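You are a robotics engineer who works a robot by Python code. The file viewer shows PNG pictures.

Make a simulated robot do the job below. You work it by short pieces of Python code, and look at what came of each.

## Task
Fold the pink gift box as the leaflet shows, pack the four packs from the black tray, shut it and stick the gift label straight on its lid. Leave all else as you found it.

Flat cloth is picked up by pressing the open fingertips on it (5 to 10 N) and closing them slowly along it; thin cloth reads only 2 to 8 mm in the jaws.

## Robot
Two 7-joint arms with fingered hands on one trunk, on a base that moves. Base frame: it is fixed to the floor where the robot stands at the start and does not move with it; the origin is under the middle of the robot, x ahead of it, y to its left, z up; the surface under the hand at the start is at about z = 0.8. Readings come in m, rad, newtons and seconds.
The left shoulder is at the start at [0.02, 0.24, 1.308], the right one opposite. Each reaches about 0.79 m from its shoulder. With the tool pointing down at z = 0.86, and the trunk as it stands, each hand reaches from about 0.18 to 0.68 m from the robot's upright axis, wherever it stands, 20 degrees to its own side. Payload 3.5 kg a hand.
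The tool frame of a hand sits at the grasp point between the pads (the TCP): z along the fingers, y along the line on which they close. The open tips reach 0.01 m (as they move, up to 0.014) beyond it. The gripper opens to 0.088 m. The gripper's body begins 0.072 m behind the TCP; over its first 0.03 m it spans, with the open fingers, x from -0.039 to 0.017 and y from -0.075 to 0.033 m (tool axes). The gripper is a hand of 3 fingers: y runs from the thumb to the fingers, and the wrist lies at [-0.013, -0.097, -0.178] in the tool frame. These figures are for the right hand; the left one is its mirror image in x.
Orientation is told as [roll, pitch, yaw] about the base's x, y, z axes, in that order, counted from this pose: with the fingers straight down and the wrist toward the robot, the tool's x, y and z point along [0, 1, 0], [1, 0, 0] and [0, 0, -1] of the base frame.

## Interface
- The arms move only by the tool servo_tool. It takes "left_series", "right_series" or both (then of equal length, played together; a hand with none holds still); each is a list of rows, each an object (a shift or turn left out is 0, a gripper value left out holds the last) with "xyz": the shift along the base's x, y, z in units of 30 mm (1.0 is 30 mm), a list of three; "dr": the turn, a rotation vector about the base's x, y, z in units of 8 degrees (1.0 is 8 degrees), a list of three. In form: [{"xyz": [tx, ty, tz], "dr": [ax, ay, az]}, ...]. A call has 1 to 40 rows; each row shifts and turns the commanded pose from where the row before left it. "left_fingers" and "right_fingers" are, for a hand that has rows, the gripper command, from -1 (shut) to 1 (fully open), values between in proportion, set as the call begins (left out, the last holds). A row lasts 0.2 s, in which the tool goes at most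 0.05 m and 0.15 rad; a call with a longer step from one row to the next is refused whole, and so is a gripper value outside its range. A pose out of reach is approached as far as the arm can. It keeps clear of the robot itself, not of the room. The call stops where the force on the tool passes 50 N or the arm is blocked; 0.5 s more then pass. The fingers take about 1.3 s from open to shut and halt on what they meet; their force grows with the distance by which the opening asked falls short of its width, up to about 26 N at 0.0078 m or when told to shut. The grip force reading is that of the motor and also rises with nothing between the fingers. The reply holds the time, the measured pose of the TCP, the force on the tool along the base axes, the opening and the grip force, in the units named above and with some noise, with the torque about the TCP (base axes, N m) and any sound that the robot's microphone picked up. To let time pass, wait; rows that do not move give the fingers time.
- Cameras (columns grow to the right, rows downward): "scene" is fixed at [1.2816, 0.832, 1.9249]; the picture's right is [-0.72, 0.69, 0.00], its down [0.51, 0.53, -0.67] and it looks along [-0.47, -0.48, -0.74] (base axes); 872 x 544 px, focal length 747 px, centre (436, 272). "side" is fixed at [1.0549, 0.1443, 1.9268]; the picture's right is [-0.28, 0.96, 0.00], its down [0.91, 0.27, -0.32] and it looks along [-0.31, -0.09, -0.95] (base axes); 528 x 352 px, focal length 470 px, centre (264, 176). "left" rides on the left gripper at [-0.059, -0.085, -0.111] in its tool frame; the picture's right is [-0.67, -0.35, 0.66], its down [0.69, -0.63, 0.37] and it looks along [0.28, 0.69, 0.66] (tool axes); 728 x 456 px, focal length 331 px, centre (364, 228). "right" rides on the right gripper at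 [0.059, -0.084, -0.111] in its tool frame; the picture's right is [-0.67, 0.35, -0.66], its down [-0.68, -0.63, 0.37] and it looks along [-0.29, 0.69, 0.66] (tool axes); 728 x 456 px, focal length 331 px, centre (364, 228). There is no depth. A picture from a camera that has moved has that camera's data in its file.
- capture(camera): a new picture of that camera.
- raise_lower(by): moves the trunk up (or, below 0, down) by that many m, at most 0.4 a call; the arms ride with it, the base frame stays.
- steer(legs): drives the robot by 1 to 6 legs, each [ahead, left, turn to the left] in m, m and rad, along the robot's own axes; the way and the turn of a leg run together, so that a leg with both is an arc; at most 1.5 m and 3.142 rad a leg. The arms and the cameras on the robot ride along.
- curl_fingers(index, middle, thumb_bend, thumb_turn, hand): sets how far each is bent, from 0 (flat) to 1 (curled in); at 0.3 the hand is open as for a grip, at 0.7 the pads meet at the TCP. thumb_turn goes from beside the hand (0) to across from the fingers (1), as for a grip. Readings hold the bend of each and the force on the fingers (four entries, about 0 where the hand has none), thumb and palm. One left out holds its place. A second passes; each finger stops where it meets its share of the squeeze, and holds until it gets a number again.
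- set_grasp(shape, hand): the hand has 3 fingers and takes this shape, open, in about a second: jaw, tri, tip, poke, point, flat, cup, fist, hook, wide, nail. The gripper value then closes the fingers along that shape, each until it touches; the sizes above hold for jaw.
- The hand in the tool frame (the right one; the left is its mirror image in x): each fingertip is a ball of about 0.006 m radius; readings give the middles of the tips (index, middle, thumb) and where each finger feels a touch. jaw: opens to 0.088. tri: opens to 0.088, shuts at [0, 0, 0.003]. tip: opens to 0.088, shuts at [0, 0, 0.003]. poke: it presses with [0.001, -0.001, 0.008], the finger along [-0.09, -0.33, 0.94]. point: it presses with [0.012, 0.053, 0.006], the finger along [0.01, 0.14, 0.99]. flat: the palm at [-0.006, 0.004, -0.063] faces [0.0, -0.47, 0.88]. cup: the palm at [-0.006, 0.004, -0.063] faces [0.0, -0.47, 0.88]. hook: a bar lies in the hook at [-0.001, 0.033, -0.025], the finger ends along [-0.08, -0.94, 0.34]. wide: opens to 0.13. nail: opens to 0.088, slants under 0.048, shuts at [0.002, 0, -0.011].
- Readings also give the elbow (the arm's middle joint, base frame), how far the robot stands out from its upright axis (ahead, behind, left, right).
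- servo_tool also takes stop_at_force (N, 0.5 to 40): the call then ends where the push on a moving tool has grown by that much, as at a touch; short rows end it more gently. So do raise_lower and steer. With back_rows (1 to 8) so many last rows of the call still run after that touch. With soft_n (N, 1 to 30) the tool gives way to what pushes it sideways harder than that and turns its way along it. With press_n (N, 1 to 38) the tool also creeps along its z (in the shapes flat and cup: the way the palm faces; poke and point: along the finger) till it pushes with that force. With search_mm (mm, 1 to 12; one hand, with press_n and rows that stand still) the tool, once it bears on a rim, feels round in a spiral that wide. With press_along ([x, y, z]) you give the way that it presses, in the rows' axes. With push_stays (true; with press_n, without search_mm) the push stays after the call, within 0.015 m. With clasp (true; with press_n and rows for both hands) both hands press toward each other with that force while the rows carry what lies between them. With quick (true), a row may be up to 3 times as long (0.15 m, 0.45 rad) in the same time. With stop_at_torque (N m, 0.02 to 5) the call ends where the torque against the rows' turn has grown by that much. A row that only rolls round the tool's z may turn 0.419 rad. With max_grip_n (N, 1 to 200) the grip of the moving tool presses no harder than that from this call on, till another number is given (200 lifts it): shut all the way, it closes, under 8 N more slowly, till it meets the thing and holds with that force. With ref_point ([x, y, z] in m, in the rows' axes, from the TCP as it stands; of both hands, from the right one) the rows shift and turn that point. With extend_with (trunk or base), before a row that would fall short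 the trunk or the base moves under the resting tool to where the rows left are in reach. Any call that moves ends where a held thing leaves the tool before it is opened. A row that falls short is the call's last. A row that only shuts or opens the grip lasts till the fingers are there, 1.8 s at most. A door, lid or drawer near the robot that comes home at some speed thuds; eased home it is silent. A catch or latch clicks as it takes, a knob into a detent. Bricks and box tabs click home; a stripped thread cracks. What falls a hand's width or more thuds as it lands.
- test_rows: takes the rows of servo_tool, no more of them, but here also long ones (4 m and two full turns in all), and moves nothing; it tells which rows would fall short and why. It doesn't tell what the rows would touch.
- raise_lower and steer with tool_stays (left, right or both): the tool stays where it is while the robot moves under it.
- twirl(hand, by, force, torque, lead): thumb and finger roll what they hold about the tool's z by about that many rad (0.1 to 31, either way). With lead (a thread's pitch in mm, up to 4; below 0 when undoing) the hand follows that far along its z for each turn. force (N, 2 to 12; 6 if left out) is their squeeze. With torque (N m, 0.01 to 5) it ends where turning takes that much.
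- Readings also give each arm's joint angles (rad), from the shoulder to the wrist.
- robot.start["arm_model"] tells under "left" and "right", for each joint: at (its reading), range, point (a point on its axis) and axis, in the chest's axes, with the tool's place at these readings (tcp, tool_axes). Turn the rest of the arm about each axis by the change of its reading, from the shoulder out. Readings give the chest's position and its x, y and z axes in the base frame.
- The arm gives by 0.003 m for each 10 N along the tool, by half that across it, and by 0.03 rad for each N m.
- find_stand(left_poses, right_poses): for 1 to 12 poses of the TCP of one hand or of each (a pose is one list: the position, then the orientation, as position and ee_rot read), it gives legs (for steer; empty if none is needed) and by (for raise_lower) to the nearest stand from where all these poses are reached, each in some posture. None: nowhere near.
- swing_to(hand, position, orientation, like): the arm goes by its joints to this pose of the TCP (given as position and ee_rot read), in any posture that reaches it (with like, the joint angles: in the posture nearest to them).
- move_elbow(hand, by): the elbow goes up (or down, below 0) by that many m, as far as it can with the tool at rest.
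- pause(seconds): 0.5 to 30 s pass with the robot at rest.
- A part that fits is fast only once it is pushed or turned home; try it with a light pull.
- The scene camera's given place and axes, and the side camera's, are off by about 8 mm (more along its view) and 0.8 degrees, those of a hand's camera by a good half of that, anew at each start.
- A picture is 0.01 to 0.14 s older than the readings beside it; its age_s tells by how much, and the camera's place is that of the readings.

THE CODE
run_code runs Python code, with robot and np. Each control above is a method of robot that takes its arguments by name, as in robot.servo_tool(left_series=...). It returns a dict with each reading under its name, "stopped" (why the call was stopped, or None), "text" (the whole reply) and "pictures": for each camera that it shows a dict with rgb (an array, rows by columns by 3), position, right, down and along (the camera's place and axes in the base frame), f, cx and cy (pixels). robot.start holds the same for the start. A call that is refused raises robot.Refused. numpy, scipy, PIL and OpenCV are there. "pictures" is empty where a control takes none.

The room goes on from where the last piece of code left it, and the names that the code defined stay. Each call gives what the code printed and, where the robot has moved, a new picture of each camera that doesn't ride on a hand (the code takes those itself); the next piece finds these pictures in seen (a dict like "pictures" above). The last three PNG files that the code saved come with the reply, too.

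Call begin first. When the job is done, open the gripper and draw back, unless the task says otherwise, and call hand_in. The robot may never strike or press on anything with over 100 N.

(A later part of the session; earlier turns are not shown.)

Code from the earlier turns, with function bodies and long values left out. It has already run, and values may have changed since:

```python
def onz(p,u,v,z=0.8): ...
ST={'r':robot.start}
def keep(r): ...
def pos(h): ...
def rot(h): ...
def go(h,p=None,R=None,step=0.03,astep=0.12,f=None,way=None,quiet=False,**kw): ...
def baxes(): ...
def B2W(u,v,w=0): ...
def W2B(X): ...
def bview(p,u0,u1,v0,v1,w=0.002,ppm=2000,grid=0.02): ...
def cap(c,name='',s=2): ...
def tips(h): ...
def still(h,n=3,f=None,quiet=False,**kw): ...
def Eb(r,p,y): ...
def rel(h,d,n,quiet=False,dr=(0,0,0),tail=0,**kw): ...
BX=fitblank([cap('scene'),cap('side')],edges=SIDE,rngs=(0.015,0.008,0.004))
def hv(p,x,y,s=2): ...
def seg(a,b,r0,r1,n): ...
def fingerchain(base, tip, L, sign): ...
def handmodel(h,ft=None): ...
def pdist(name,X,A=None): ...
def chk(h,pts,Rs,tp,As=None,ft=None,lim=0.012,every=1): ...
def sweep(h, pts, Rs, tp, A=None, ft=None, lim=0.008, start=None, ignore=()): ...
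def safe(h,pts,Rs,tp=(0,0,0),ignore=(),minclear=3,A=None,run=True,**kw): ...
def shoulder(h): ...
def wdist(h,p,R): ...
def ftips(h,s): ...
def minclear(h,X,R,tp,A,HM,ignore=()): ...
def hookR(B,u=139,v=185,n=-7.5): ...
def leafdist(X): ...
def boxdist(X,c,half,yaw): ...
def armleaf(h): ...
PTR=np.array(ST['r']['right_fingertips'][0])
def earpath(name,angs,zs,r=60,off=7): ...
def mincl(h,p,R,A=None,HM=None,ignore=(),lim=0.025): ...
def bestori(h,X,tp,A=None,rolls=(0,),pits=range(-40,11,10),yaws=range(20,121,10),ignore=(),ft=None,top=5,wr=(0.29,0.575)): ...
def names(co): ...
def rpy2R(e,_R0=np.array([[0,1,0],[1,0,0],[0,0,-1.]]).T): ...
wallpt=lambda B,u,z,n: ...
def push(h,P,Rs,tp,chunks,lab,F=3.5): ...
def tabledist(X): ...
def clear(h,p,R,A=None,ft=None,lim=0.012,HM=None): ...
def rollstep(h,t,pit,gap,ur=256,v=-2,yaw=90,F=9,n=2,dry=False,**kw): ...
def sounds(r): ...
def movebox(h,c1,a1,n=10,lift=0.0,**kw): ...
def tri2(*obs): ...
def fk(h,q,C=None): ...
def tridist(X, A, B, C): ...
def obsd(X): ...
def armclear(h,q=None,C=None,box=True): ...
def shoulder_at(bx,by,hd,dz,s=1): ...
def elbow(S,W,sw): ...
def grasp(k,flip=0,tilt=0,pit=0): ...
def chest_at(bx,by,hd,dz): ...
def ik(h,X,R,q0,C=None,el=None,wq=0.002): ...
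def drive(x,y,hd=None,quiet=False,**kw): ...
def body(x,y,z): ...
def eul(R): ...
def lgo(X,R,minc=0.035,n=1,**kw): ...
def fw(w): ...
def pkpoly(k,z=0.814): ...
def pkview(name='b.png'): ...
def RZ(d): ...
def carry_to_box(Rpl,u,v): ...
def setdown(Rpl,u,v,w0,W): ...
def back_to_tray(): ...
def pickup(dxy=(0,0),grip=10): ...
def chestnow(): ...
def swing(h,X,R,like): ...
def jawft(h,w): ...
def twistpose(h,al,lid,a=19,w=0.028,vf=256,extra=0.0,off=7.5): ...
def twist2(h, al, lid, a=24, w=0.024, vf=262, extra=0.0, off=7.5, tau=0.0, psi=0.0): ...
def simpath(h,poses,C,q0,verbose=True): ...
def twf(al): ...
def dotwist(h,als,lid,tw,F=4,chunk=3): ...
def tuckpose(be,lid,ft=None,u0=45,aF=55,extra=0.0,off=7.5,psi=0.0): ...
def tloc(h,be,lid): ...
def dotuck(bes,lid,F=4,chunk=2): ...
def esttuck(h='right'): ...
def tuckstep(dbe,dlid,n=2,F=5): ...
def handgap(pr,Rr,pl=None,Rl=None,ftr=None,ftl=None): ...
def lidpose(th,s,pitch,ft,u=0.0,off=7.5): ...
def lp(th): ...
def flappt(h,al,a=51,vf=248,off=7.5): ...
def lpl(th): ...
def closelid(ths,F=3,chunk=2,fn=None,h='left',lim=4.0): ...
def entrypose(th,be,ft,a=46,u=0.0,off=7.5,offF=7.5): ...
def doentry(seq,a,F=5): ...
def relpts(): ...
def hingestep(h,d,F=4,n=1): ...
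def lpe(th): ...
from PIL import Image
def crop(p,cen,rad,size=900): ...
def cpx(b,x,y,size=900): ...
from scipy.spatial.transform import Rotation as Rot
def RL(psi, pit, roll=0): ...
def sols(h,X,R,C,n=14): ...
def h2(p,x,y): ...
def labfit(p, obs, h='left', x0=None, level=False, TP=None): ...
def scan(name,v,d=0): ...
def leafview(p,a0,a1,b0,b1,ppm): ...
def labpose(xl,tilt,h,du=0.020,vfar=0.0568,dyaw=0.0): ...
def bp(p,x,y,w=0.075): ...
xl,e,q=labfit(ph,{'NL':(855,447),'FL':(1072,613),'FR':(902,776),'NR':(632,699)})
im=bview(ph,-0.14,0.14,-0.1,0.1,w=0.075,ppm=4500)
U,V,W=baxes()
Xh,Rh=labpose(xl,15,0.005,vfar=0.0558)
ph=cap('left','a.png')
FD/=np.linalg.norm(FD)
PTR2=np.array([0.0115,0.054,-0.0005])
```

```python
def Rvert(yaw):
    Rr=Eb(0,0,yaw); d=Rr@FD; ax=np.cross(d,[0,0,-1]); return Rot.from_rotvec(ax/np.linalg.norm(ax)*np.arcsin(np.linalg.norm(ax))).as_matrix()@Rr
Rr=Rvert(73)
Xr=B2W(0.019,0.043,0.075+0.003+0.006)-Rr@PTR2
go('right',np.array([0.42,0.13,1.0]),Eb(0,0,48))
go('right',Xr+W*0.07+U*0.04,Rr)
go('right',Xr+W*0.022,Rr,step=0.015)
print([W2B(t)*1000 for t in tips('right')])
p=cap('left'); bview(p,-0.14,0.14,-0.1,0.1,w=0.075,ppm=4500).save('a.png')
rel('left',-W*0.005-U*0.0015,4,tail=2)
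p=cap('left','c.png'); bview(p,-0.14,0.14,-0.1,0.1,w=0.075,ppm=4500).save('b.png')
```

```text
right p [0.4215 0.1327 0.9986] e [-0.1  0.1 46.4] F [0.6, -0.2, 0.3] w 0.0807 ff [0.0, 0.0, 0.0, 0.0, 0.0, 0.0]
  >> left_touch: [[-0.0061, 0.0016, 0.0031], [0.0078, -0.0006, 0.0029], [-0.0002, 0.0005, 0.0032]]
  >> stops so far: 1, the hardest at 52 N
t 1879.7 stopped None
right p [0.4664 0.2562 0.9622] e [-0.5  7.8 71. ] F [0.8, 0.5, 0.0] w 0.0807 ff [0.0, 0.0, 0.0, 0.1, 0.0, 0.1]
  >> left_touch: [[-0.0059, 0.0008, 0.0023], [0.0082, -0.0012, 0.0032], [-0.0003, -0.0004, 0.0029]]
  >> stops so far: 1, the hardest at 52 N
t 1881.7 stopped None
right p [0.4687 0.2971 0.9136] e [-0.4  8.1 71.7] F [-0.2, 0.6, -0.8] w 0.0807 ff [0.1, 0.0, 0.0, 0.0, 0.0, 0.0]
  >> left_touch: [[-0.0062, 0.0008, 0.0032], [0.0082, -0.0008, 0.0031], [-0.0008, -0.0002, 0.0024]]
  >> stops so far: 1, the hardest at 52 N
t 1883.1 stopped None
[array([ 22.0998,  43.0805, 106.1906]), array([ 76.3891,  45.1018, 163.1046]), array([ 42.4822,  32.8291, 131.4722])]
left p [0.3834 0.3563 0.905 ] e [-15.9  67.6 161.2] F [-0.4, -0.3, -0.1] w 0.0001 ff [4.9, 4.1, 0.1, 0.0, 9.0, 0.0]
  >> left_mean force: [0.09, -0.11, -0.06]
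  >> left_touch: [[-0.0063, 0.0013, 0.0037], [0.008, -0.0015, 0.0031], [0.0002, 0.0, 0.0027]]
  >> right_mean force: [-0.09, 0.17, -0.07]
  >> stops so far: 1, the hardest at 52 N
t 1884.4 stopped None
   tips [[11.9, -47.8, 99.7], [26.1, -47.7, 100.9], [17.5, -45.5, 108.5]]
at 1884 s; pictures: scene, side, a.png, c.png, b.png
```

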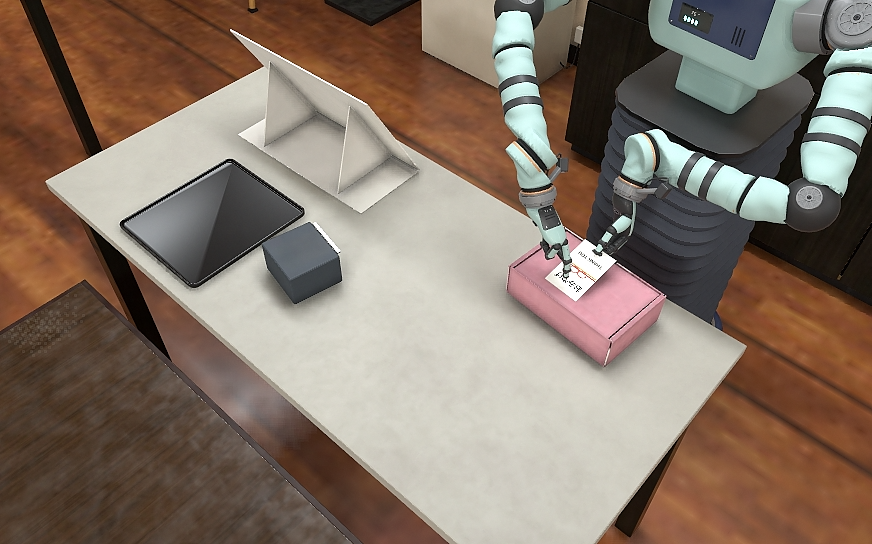

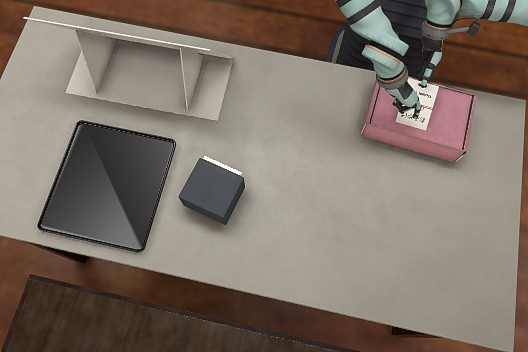

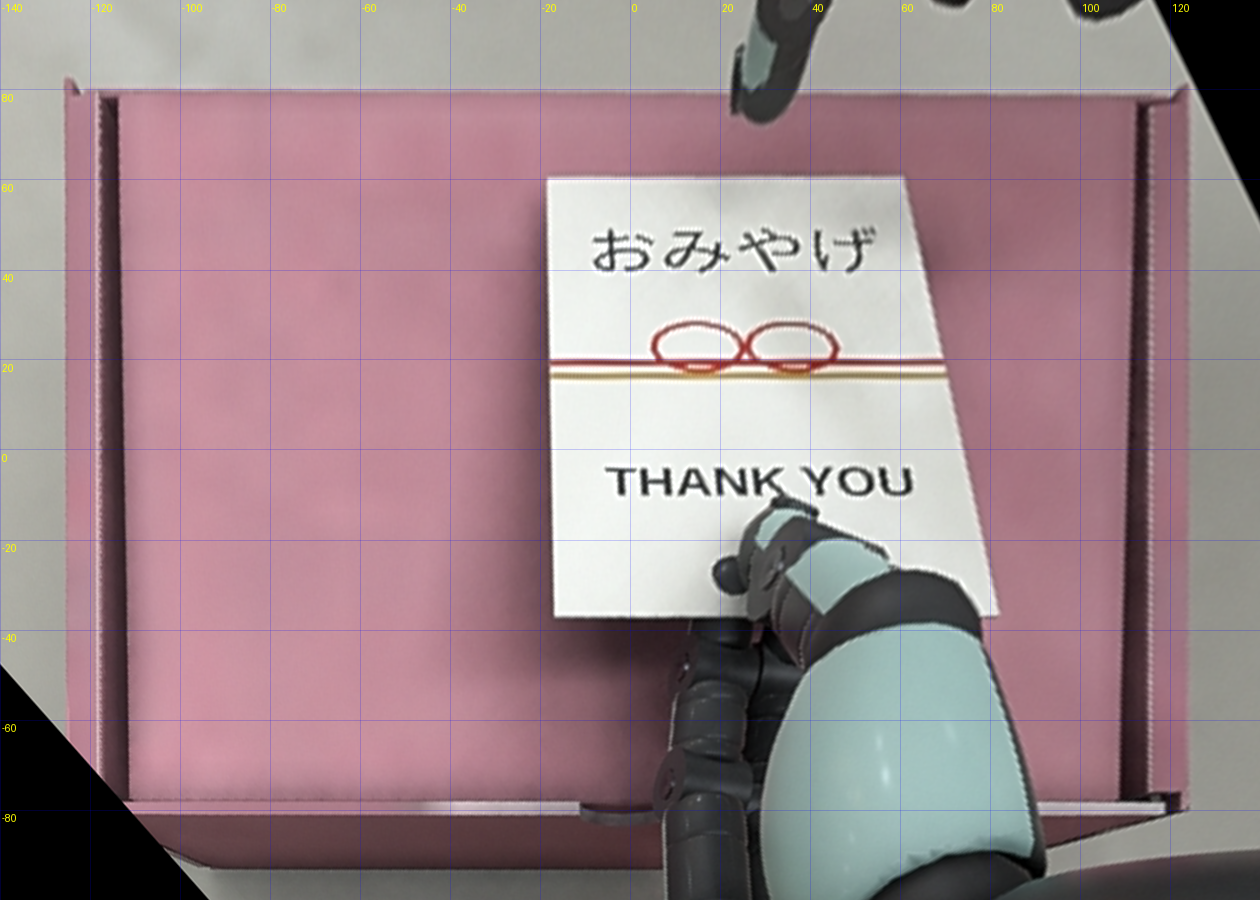

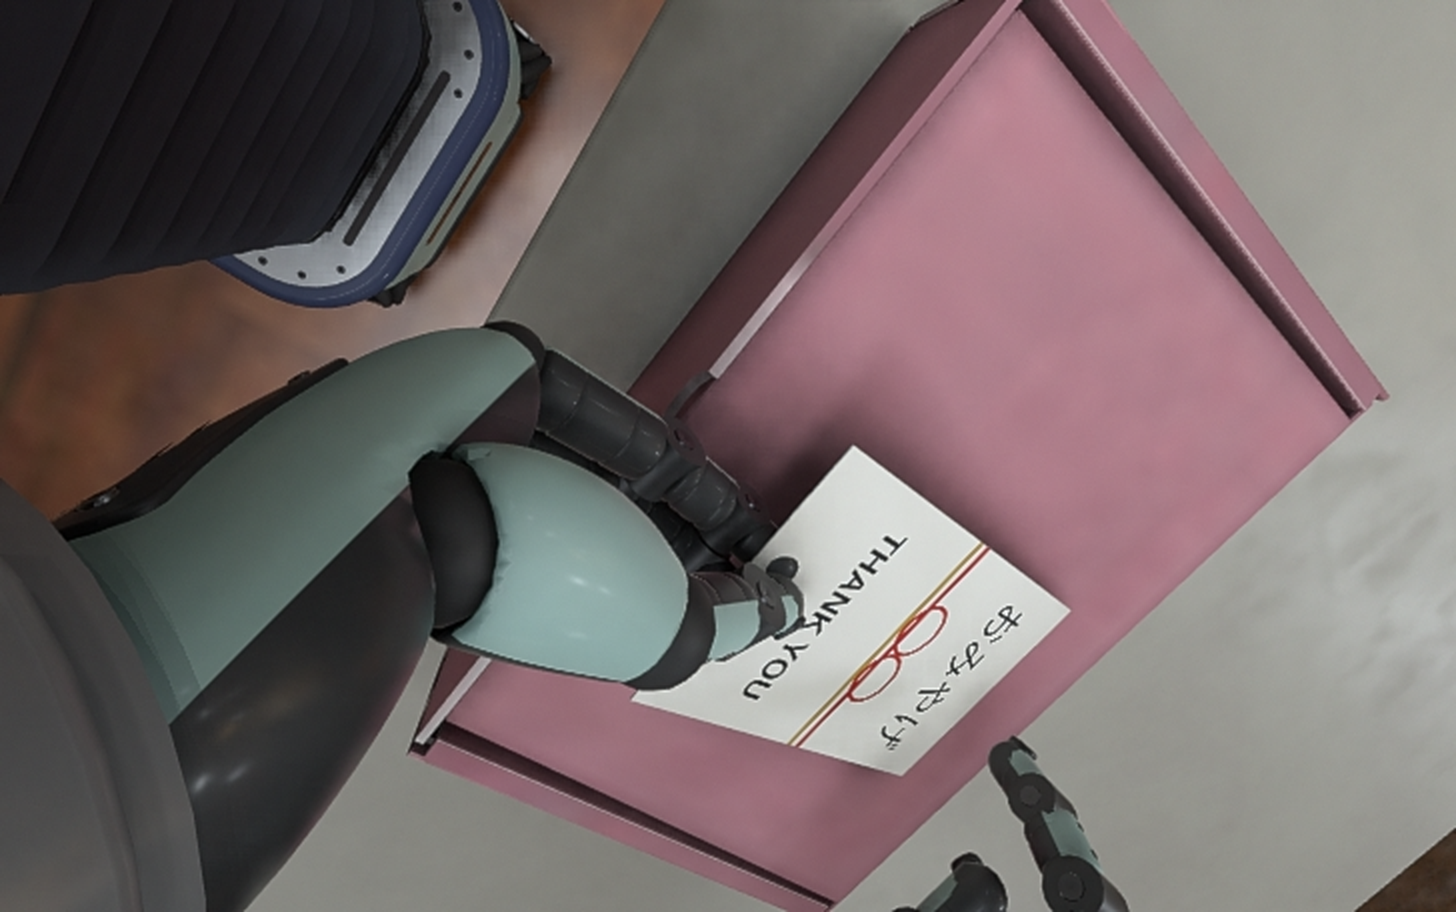

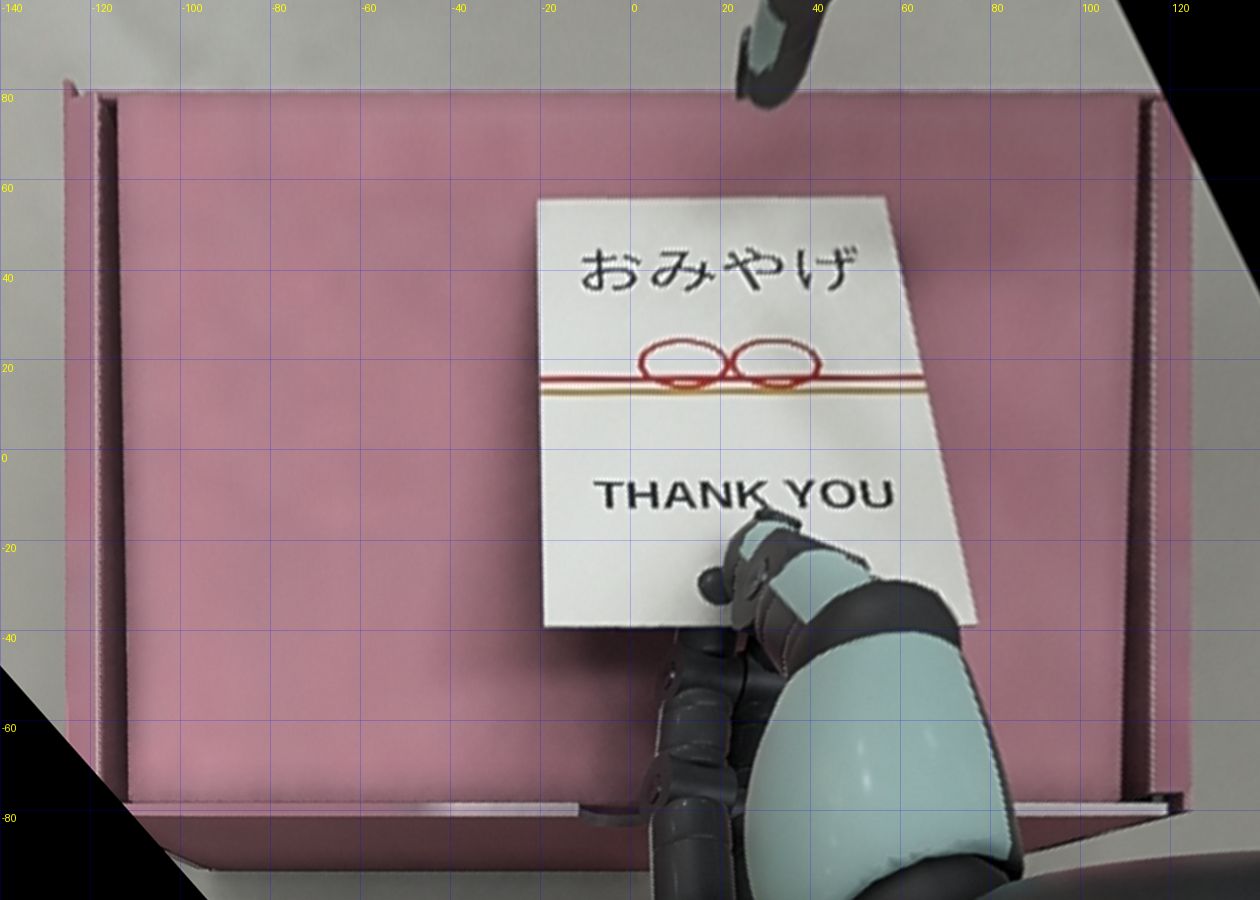

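```python
rel('left',-W*0.0012+U*0.001,2,tail=1)
t=W2B(tips('right')[0]); d=B2W(0.019,0.044,0.089)-tips('right')[0]
rel('right',d,6,tail=1)
p=cap('left','a.png')
r=still('right',10,press_n=2,push_stays=True)
print(r['text'][:1500])
print(W2B(tips('right')[0])*1000)
p=cap('left','c.png'); bview(p,-0.14,0.14,-0.1,0.1,w=0.075,ppm=4500).save('b.png')
```

```text
left p [0.384  0.3551 0.904 ] e [-15.9  67.6 161.2] F [0.1, 0.2, 1.0] w 0.0001 ff [4.8, 4.1, 0.0, 0.0, 9.0, 0.0]
  >> left_touch: [[-0.0058, 0.0012, 0.0034], [0.0084, -0.0017, 0.0026], [0.0003, -0.0004, 0.0034]]
  >> stops so far: 1, the hardest at 52 N
t 1885.1 stopped None
   tips [[13.1, -47.2, 98.7], [27.3, -47.1, 99.9], [18.7, -44.8, 107.5]]
right p [0.468  0.3005 0.8954] e [-0.5  8.1 71.6] F [-0.4, 0.7, -0.1] w 0.0807 ff [0.0, 0.1, 0.1, 0.1, 0.0, 0.0]
  >> left_touch: [[-0.0063, 0.0008, 0.0035], [0.0084, -0.0009, 0.0022], [-0.0006, -0.0007, 0.003]]
  >> stops so far: 1, the hardest at 52 N
t 1886.6 stopped None
   tips [[18.7, 42.4, 88.0], [73.0, 44.3, 144.9], [39.1, 32.1, 113.3]]
right p [0.4684 0.3018 0.8918] e [-0.5  7.7 71.5] F [0.7, 0.6, 1.6] w 0.0002 ff [2.2, 0.0, 0.0, 0.0, 0.0, 0.1]
  >> left_mean force: [-0.31, -0.08, 0.0]
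  >> left_touch: [[-0.0063, 0.0011, 0.0024], [0.0082, -0.0008, 0.0032], [0.0009, -0.0003, 0.0031]]
  >> right_mean force: [0.11, 0.07, 0.77]
  >> right_still pressing with: 2
  >> right_touch: [[0.0151, 0.0572, 0.0041], -, -]
  >> stops so far: 1, the hardest at 52 N
t 1889.1 stopped None
time: 1889.1
left_position: [0.3839, 0.3552, 0.904]
left_ee_rot: [-0.279, 1.18, 2.814]
left_wrist_force: [0.7, 0.0, -0.9]
left_mean force: [-0.31, -0.08, 0.0]
left_ft_torque: [0.02, 0.01, -0.02]
left_gripper_width: 0.0001
left_gripper_force: 10.1
left_shape: jaw
left_bend: [0.7, 0.71, 0.7, 1.0]
left_finger forces: [4.9, 4.4, 0.0, 0.1, 8.9, 0.0]
left_fingertips: [[-0.0061, 0.0053, 0.0027], [0.0079, 0.0026, 0.0024], [-0.0015, -0.0043, 0.0017]]
left_touch: [[-0.0063, 0.0011, 0.0024], [0.0082, -0.0008, 0.0032], [0.0009, -0.0003, 0.0031]]
left_joint angles: [0.824, 0.501, -1.318, 1.878, 0.908, -1.873, -1.126]
left_elbow: [0.204, 0.6169, 1.089]
right_position: [0.4684, 0.3018, 0.8918]
right_ee_rot: [-0.009, 0.134, 1.248]
right_wrist_force: [0.7, 0.6, 1.6]
right_mean force: [0.11, 0.07, 0.77]
right_still pressing with: 2
right_ft_torque: [0.1, 0.01, -0.01]
right_gripper_width: 0.0002
right_gripper_force: 0.0
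right_shape: point
right_bend: [0.28, 1.0, 0.99, 0.87]
right_finger forces: [2.2, 0.0, 0.0, 0.0, 0.0, 0.1]
right_fingertips: [[0.0114, 0.0529, -0.0007], [-0.0072, -0.006, -0.0491], [0.0145, 0.0271, -0.022]]
right_touch: [[0.0151, 0.0572, 0.0041], -, -]
right_joint angles: [1.388, 0.368, -1.728, 1.045, 2.073, -0.681, -0.305]
right_elbow: [0.2831, 0.0405, 1.2184]
right joints allow a turn about the tool's z of: [0.175, -0.524]
trunk travel left (down, up): [-0.348, 0.106]
robot x, y, heading: [-0.0506, 0.2907, -0.003]
stands out: [0.561, 0.254, 0.382, 0.323]
chest position: [-0.06
[17.0982 42.171  85.3246]
at 1889 s; pictures: scene, side, a.png, c.png, b.png
```

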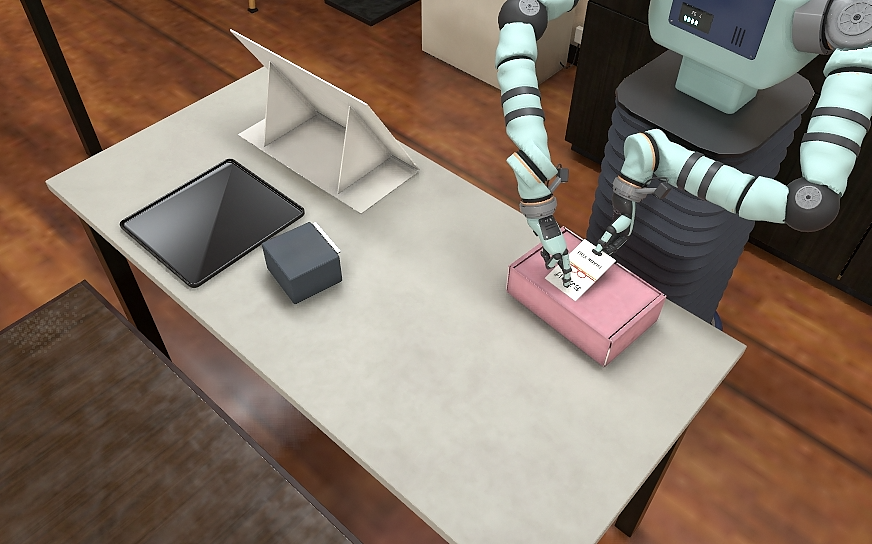

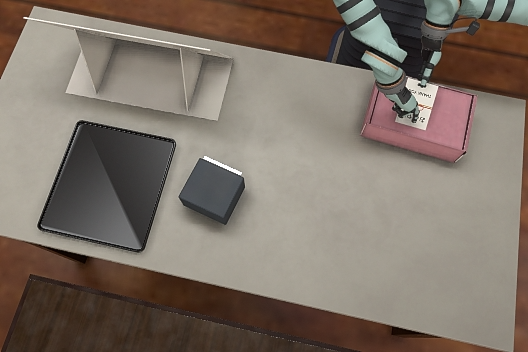

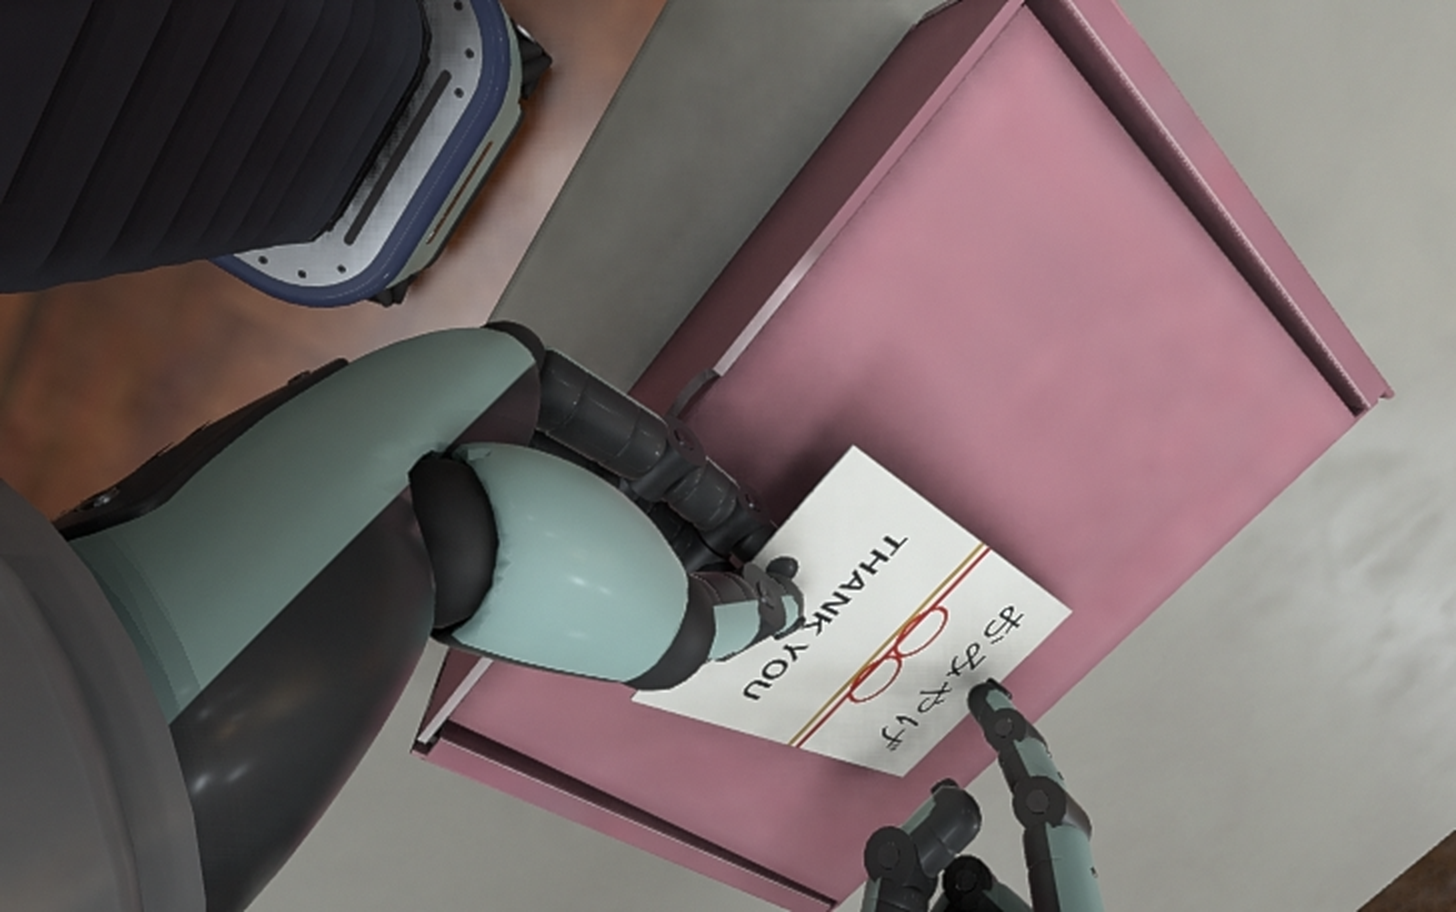

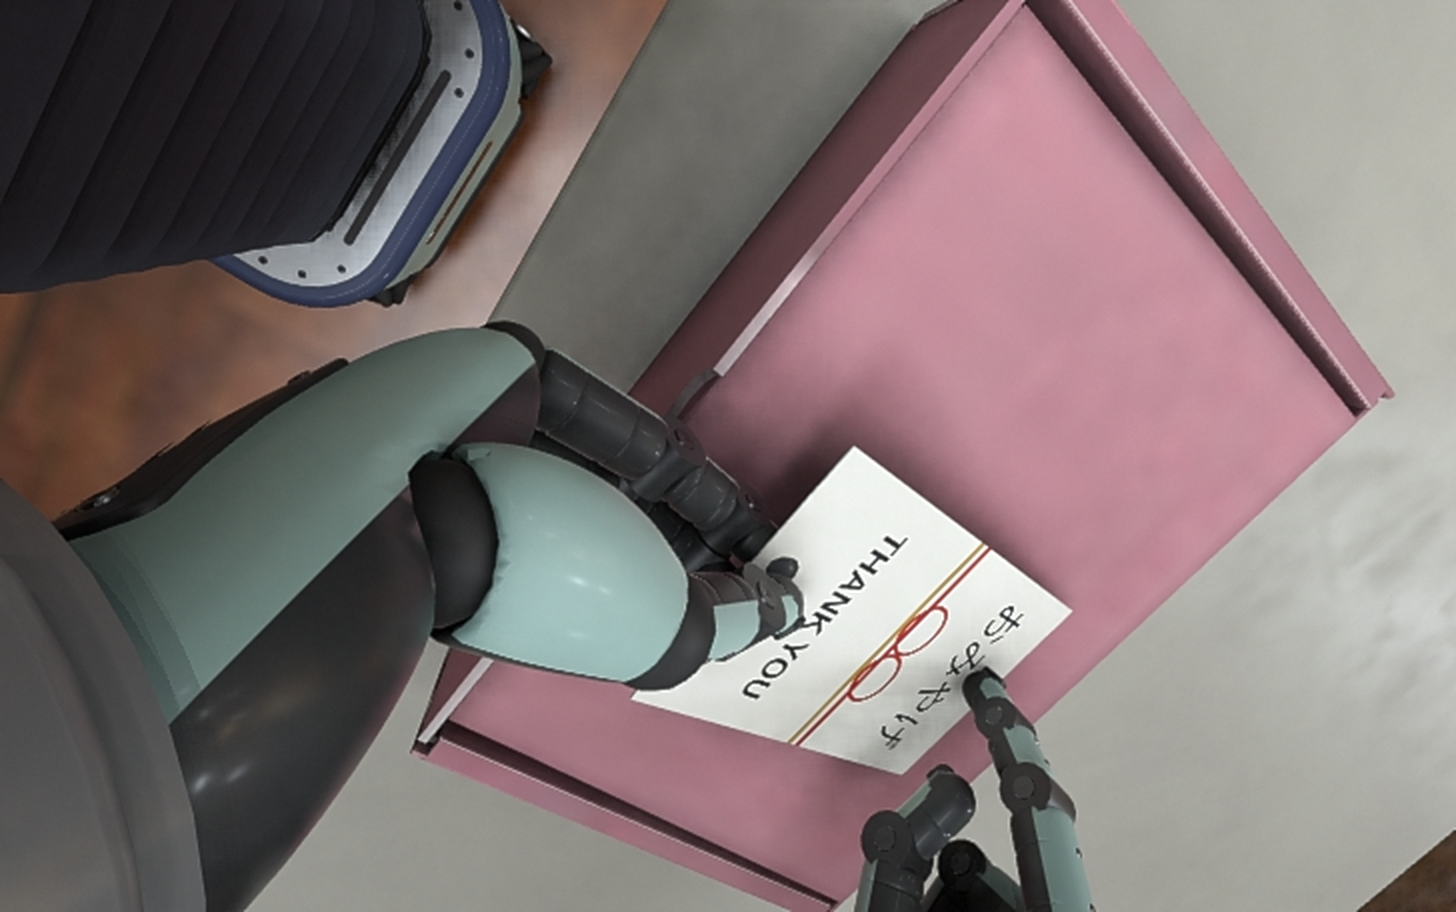

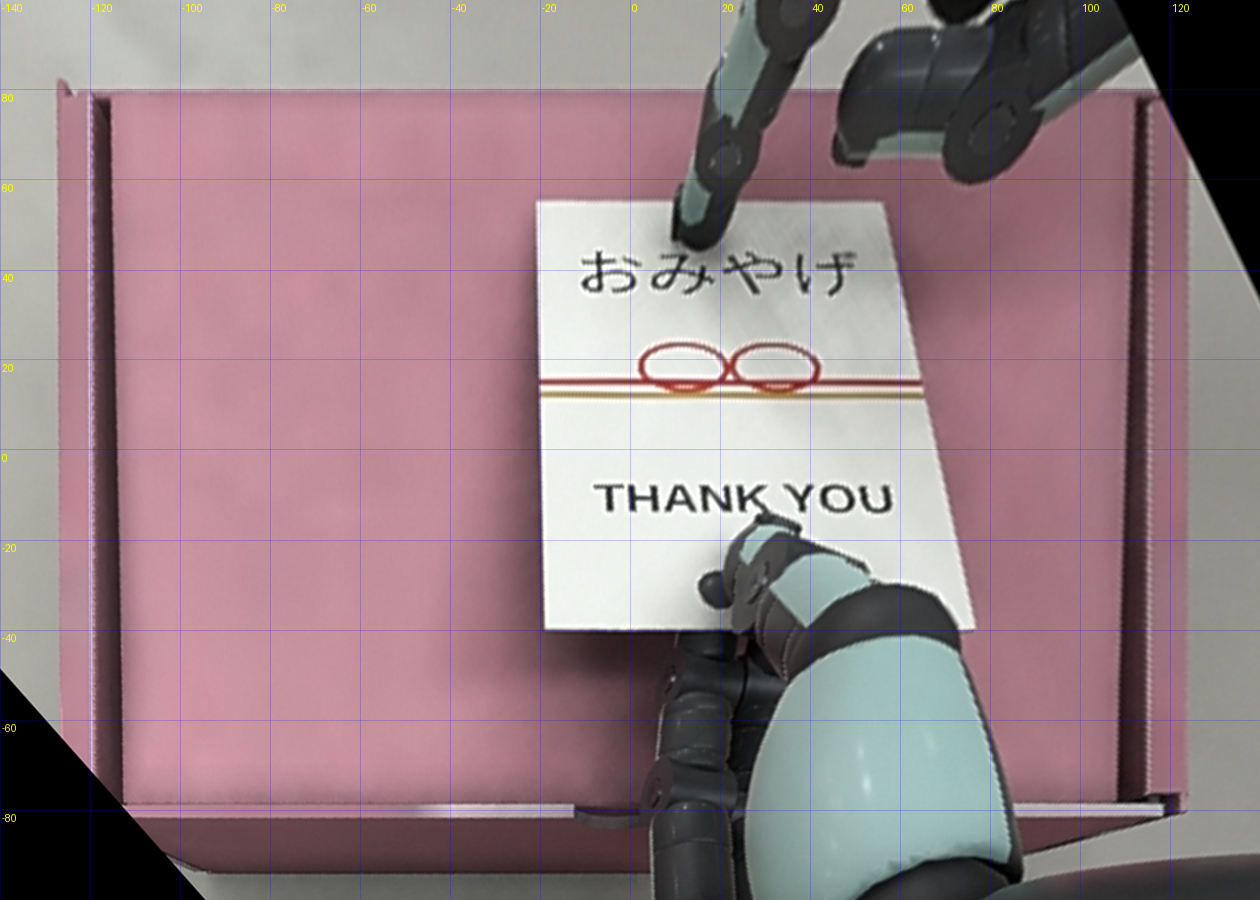

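```python
r=still('left',6,f=fw(0.009))
print([W2B(t)*1000 for t in tips('left')], r['right_finger forces'], sounds(r))
p=cap('left','a.png'); bview(p,-0.14,0.14,-0.1,0.1,w=0.075,ppm=4500).save('b.png')
```

```text
left p [0.3838 0.3552 0.904 ] e [-16.   67.6 161.2] F [-1.4, 0.1, -0.5] w 0.0058 ff [0.2, 0.2, 0.0, 0.1, 0.0, 0.0]
  >> left_mean force: [-0.1, 0.1, -0.45]
  >> right_mean force: [0.43, 0.27, 2.09]
  >> right_still pressing with: 2
  >> right_touch: [[0.0149, 0.0552, 0.0048], -, -]
  >> stops so far: 1, the hardest at 52 N
t 1891.5 stopped None
[array([ 12.4711, -48.6675,  94.4436]), array([ 27.1013, -47.7417,  93.4896]), array([ 21.1215, -43.0958, 111.3151])] [2.3, 0.1, 0.1, 0.1, 0.0, 0.0] []
at 1891 s; pictures: scene, side, a.png, b.png
```

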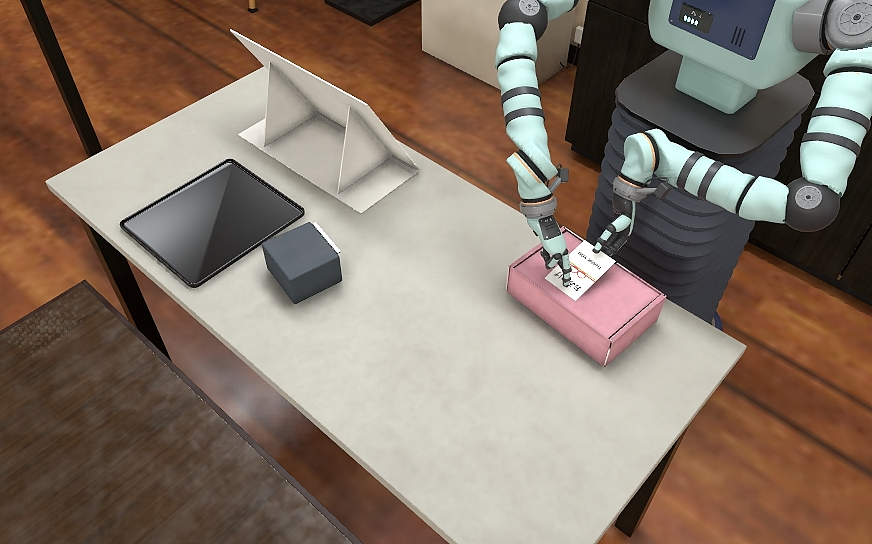

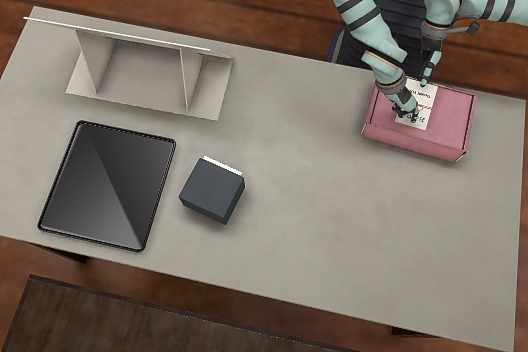

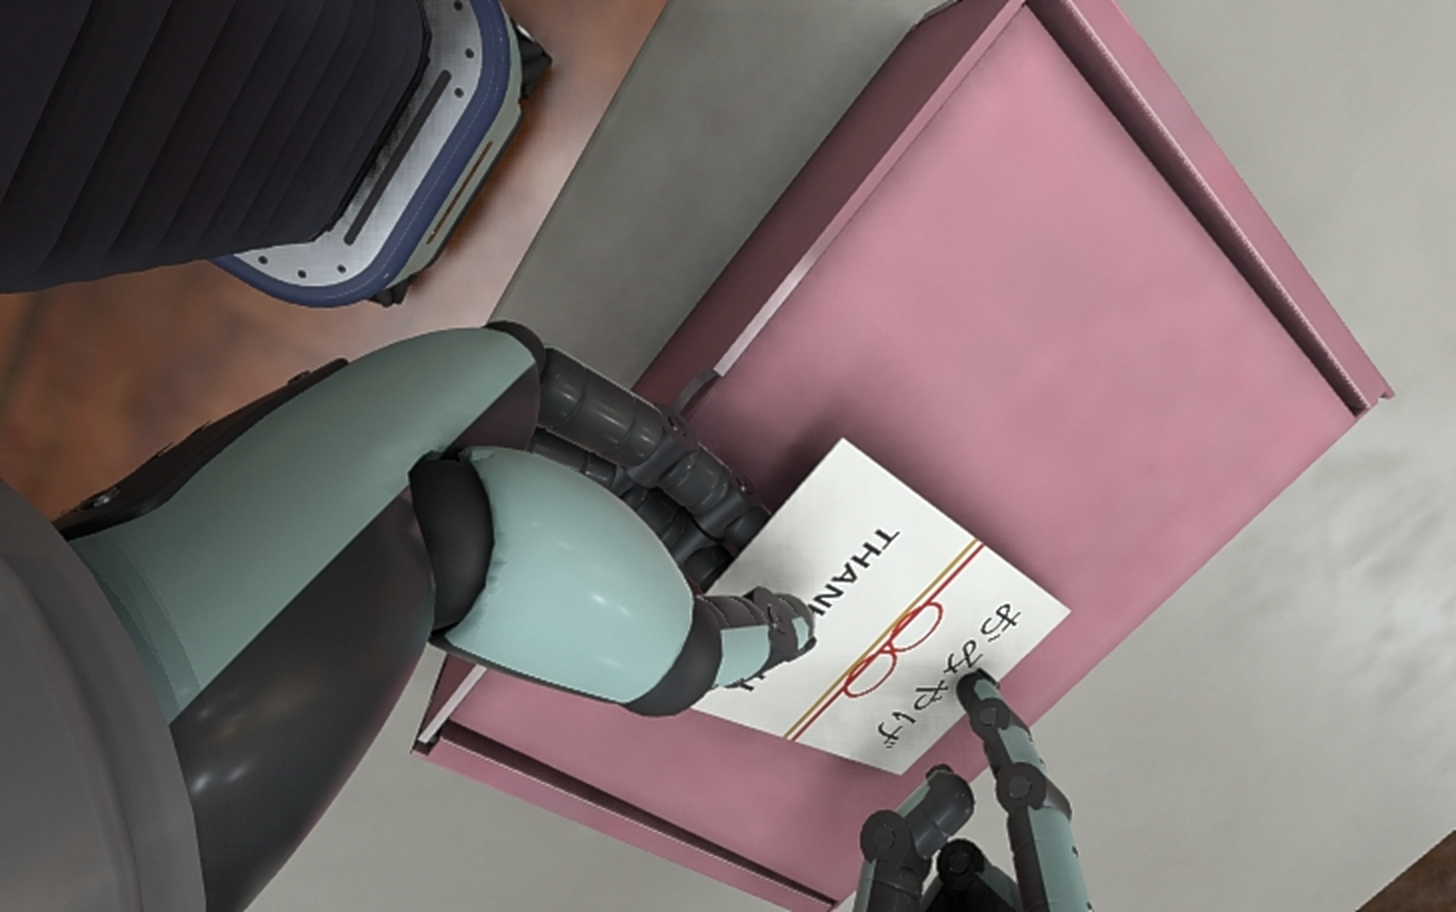

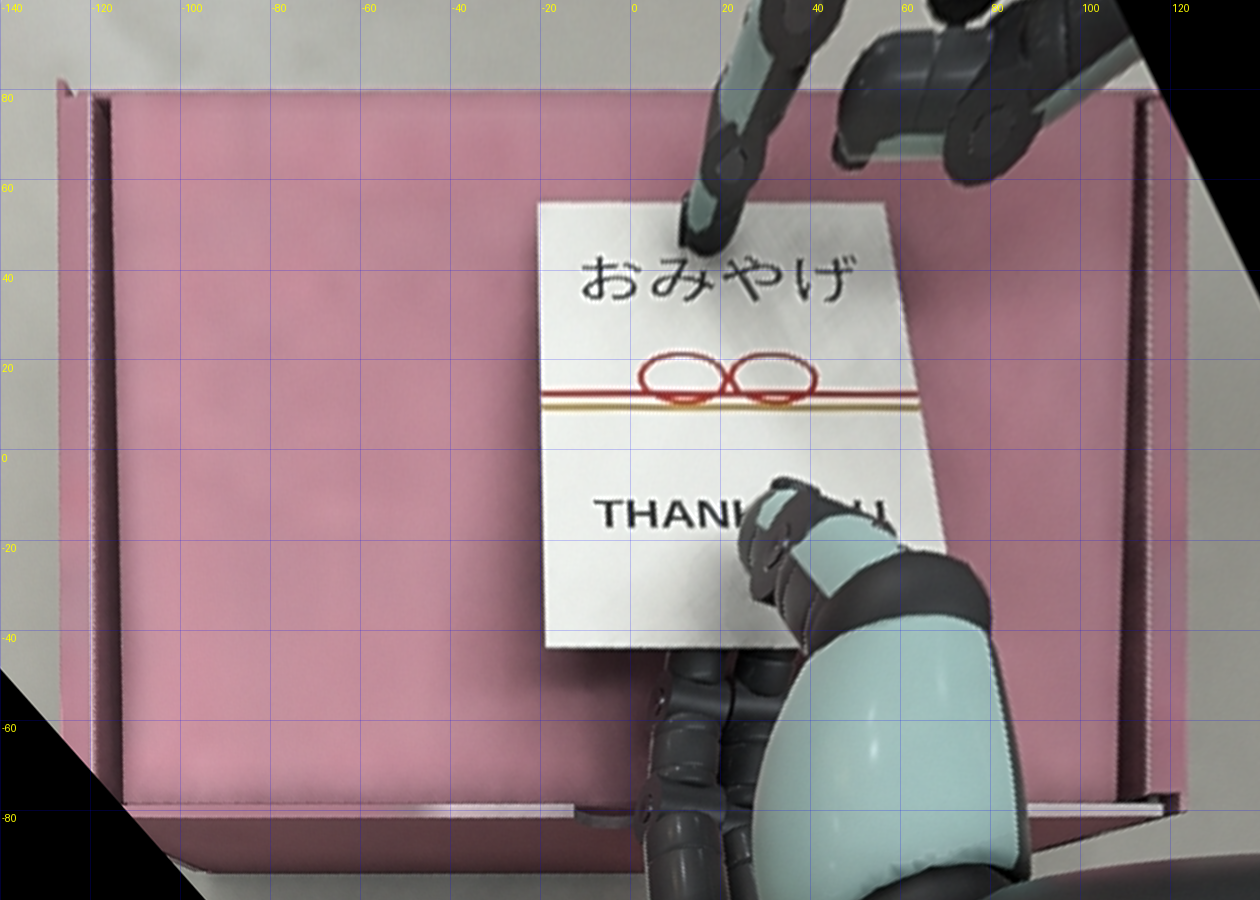

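```python
r=rel('left',-V*0.008,6); print(r['right_finger forces'],sounds(r))
p=cap('left'); bview(p,-0.14,0.14,-0.1,0.1,w=0.075,ppm=4500).save('a.png')
r=rel('left',-V*0.018-W*0.002,12,tail=2); print(r['right_finger forces'],sounds(r))
p=cap('left','c.png'); bview(p,-0.14,0.14,-0.1,0.1,w=0.075,ppm=4500).save('b.png')
```

```text
left p [0.3746 0.3535 0.904 ] e [-15.9  67.6 161.2] F [-0.1, -0.2, 0.5] w 0.0085 ff [0.2, 0.1, 0.0, 0.1, 0.0, 0.1]
  >> right_still pressing with: 2
  >> right_touch: [[0.0151, 0.0575, 0.0043], -, -]
  >> stops so far: 1, the hardest at 52 N
t 1893.8 stopped None
   tips [[14.4, -57.8, 94.4], [28.9, -59.3, 92.1], [22.4, -51.1, 111.7]]
[1.9, 0.0, 0.0, 0.0, 0.0, 0.1] []
left p [0.3574 0.3534 0.9003] e [-16.   67.6 161.2] F [0.6, -0.1, -0.1] w 0.0096 ff [0.0, 0.0, 0.1, 0.0, 0.0, 0.1]
  >> left_mean force: [-0.01, -0.27, 0.1]
  >> right_mean force: [-0.3, -0.29, 1.52]
  >> right_still pressing with: 2
  >> right_touch: [[0.0101, 0.0575, 0.0055], -, -]
  >> stops so far: 1, the hardest at 52 N
t 1897.1 stopped None
   tips [[15.0, -75.0, 90.7], [29.4, -76.8, 88.2], [23.4, -69.1, 110.0]]
[2.7, 0.0, 0.0, 0.1, 0.0, 0.1] []
at 1897 s; pictures: scene, side, a.png, c.png, b.png
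```

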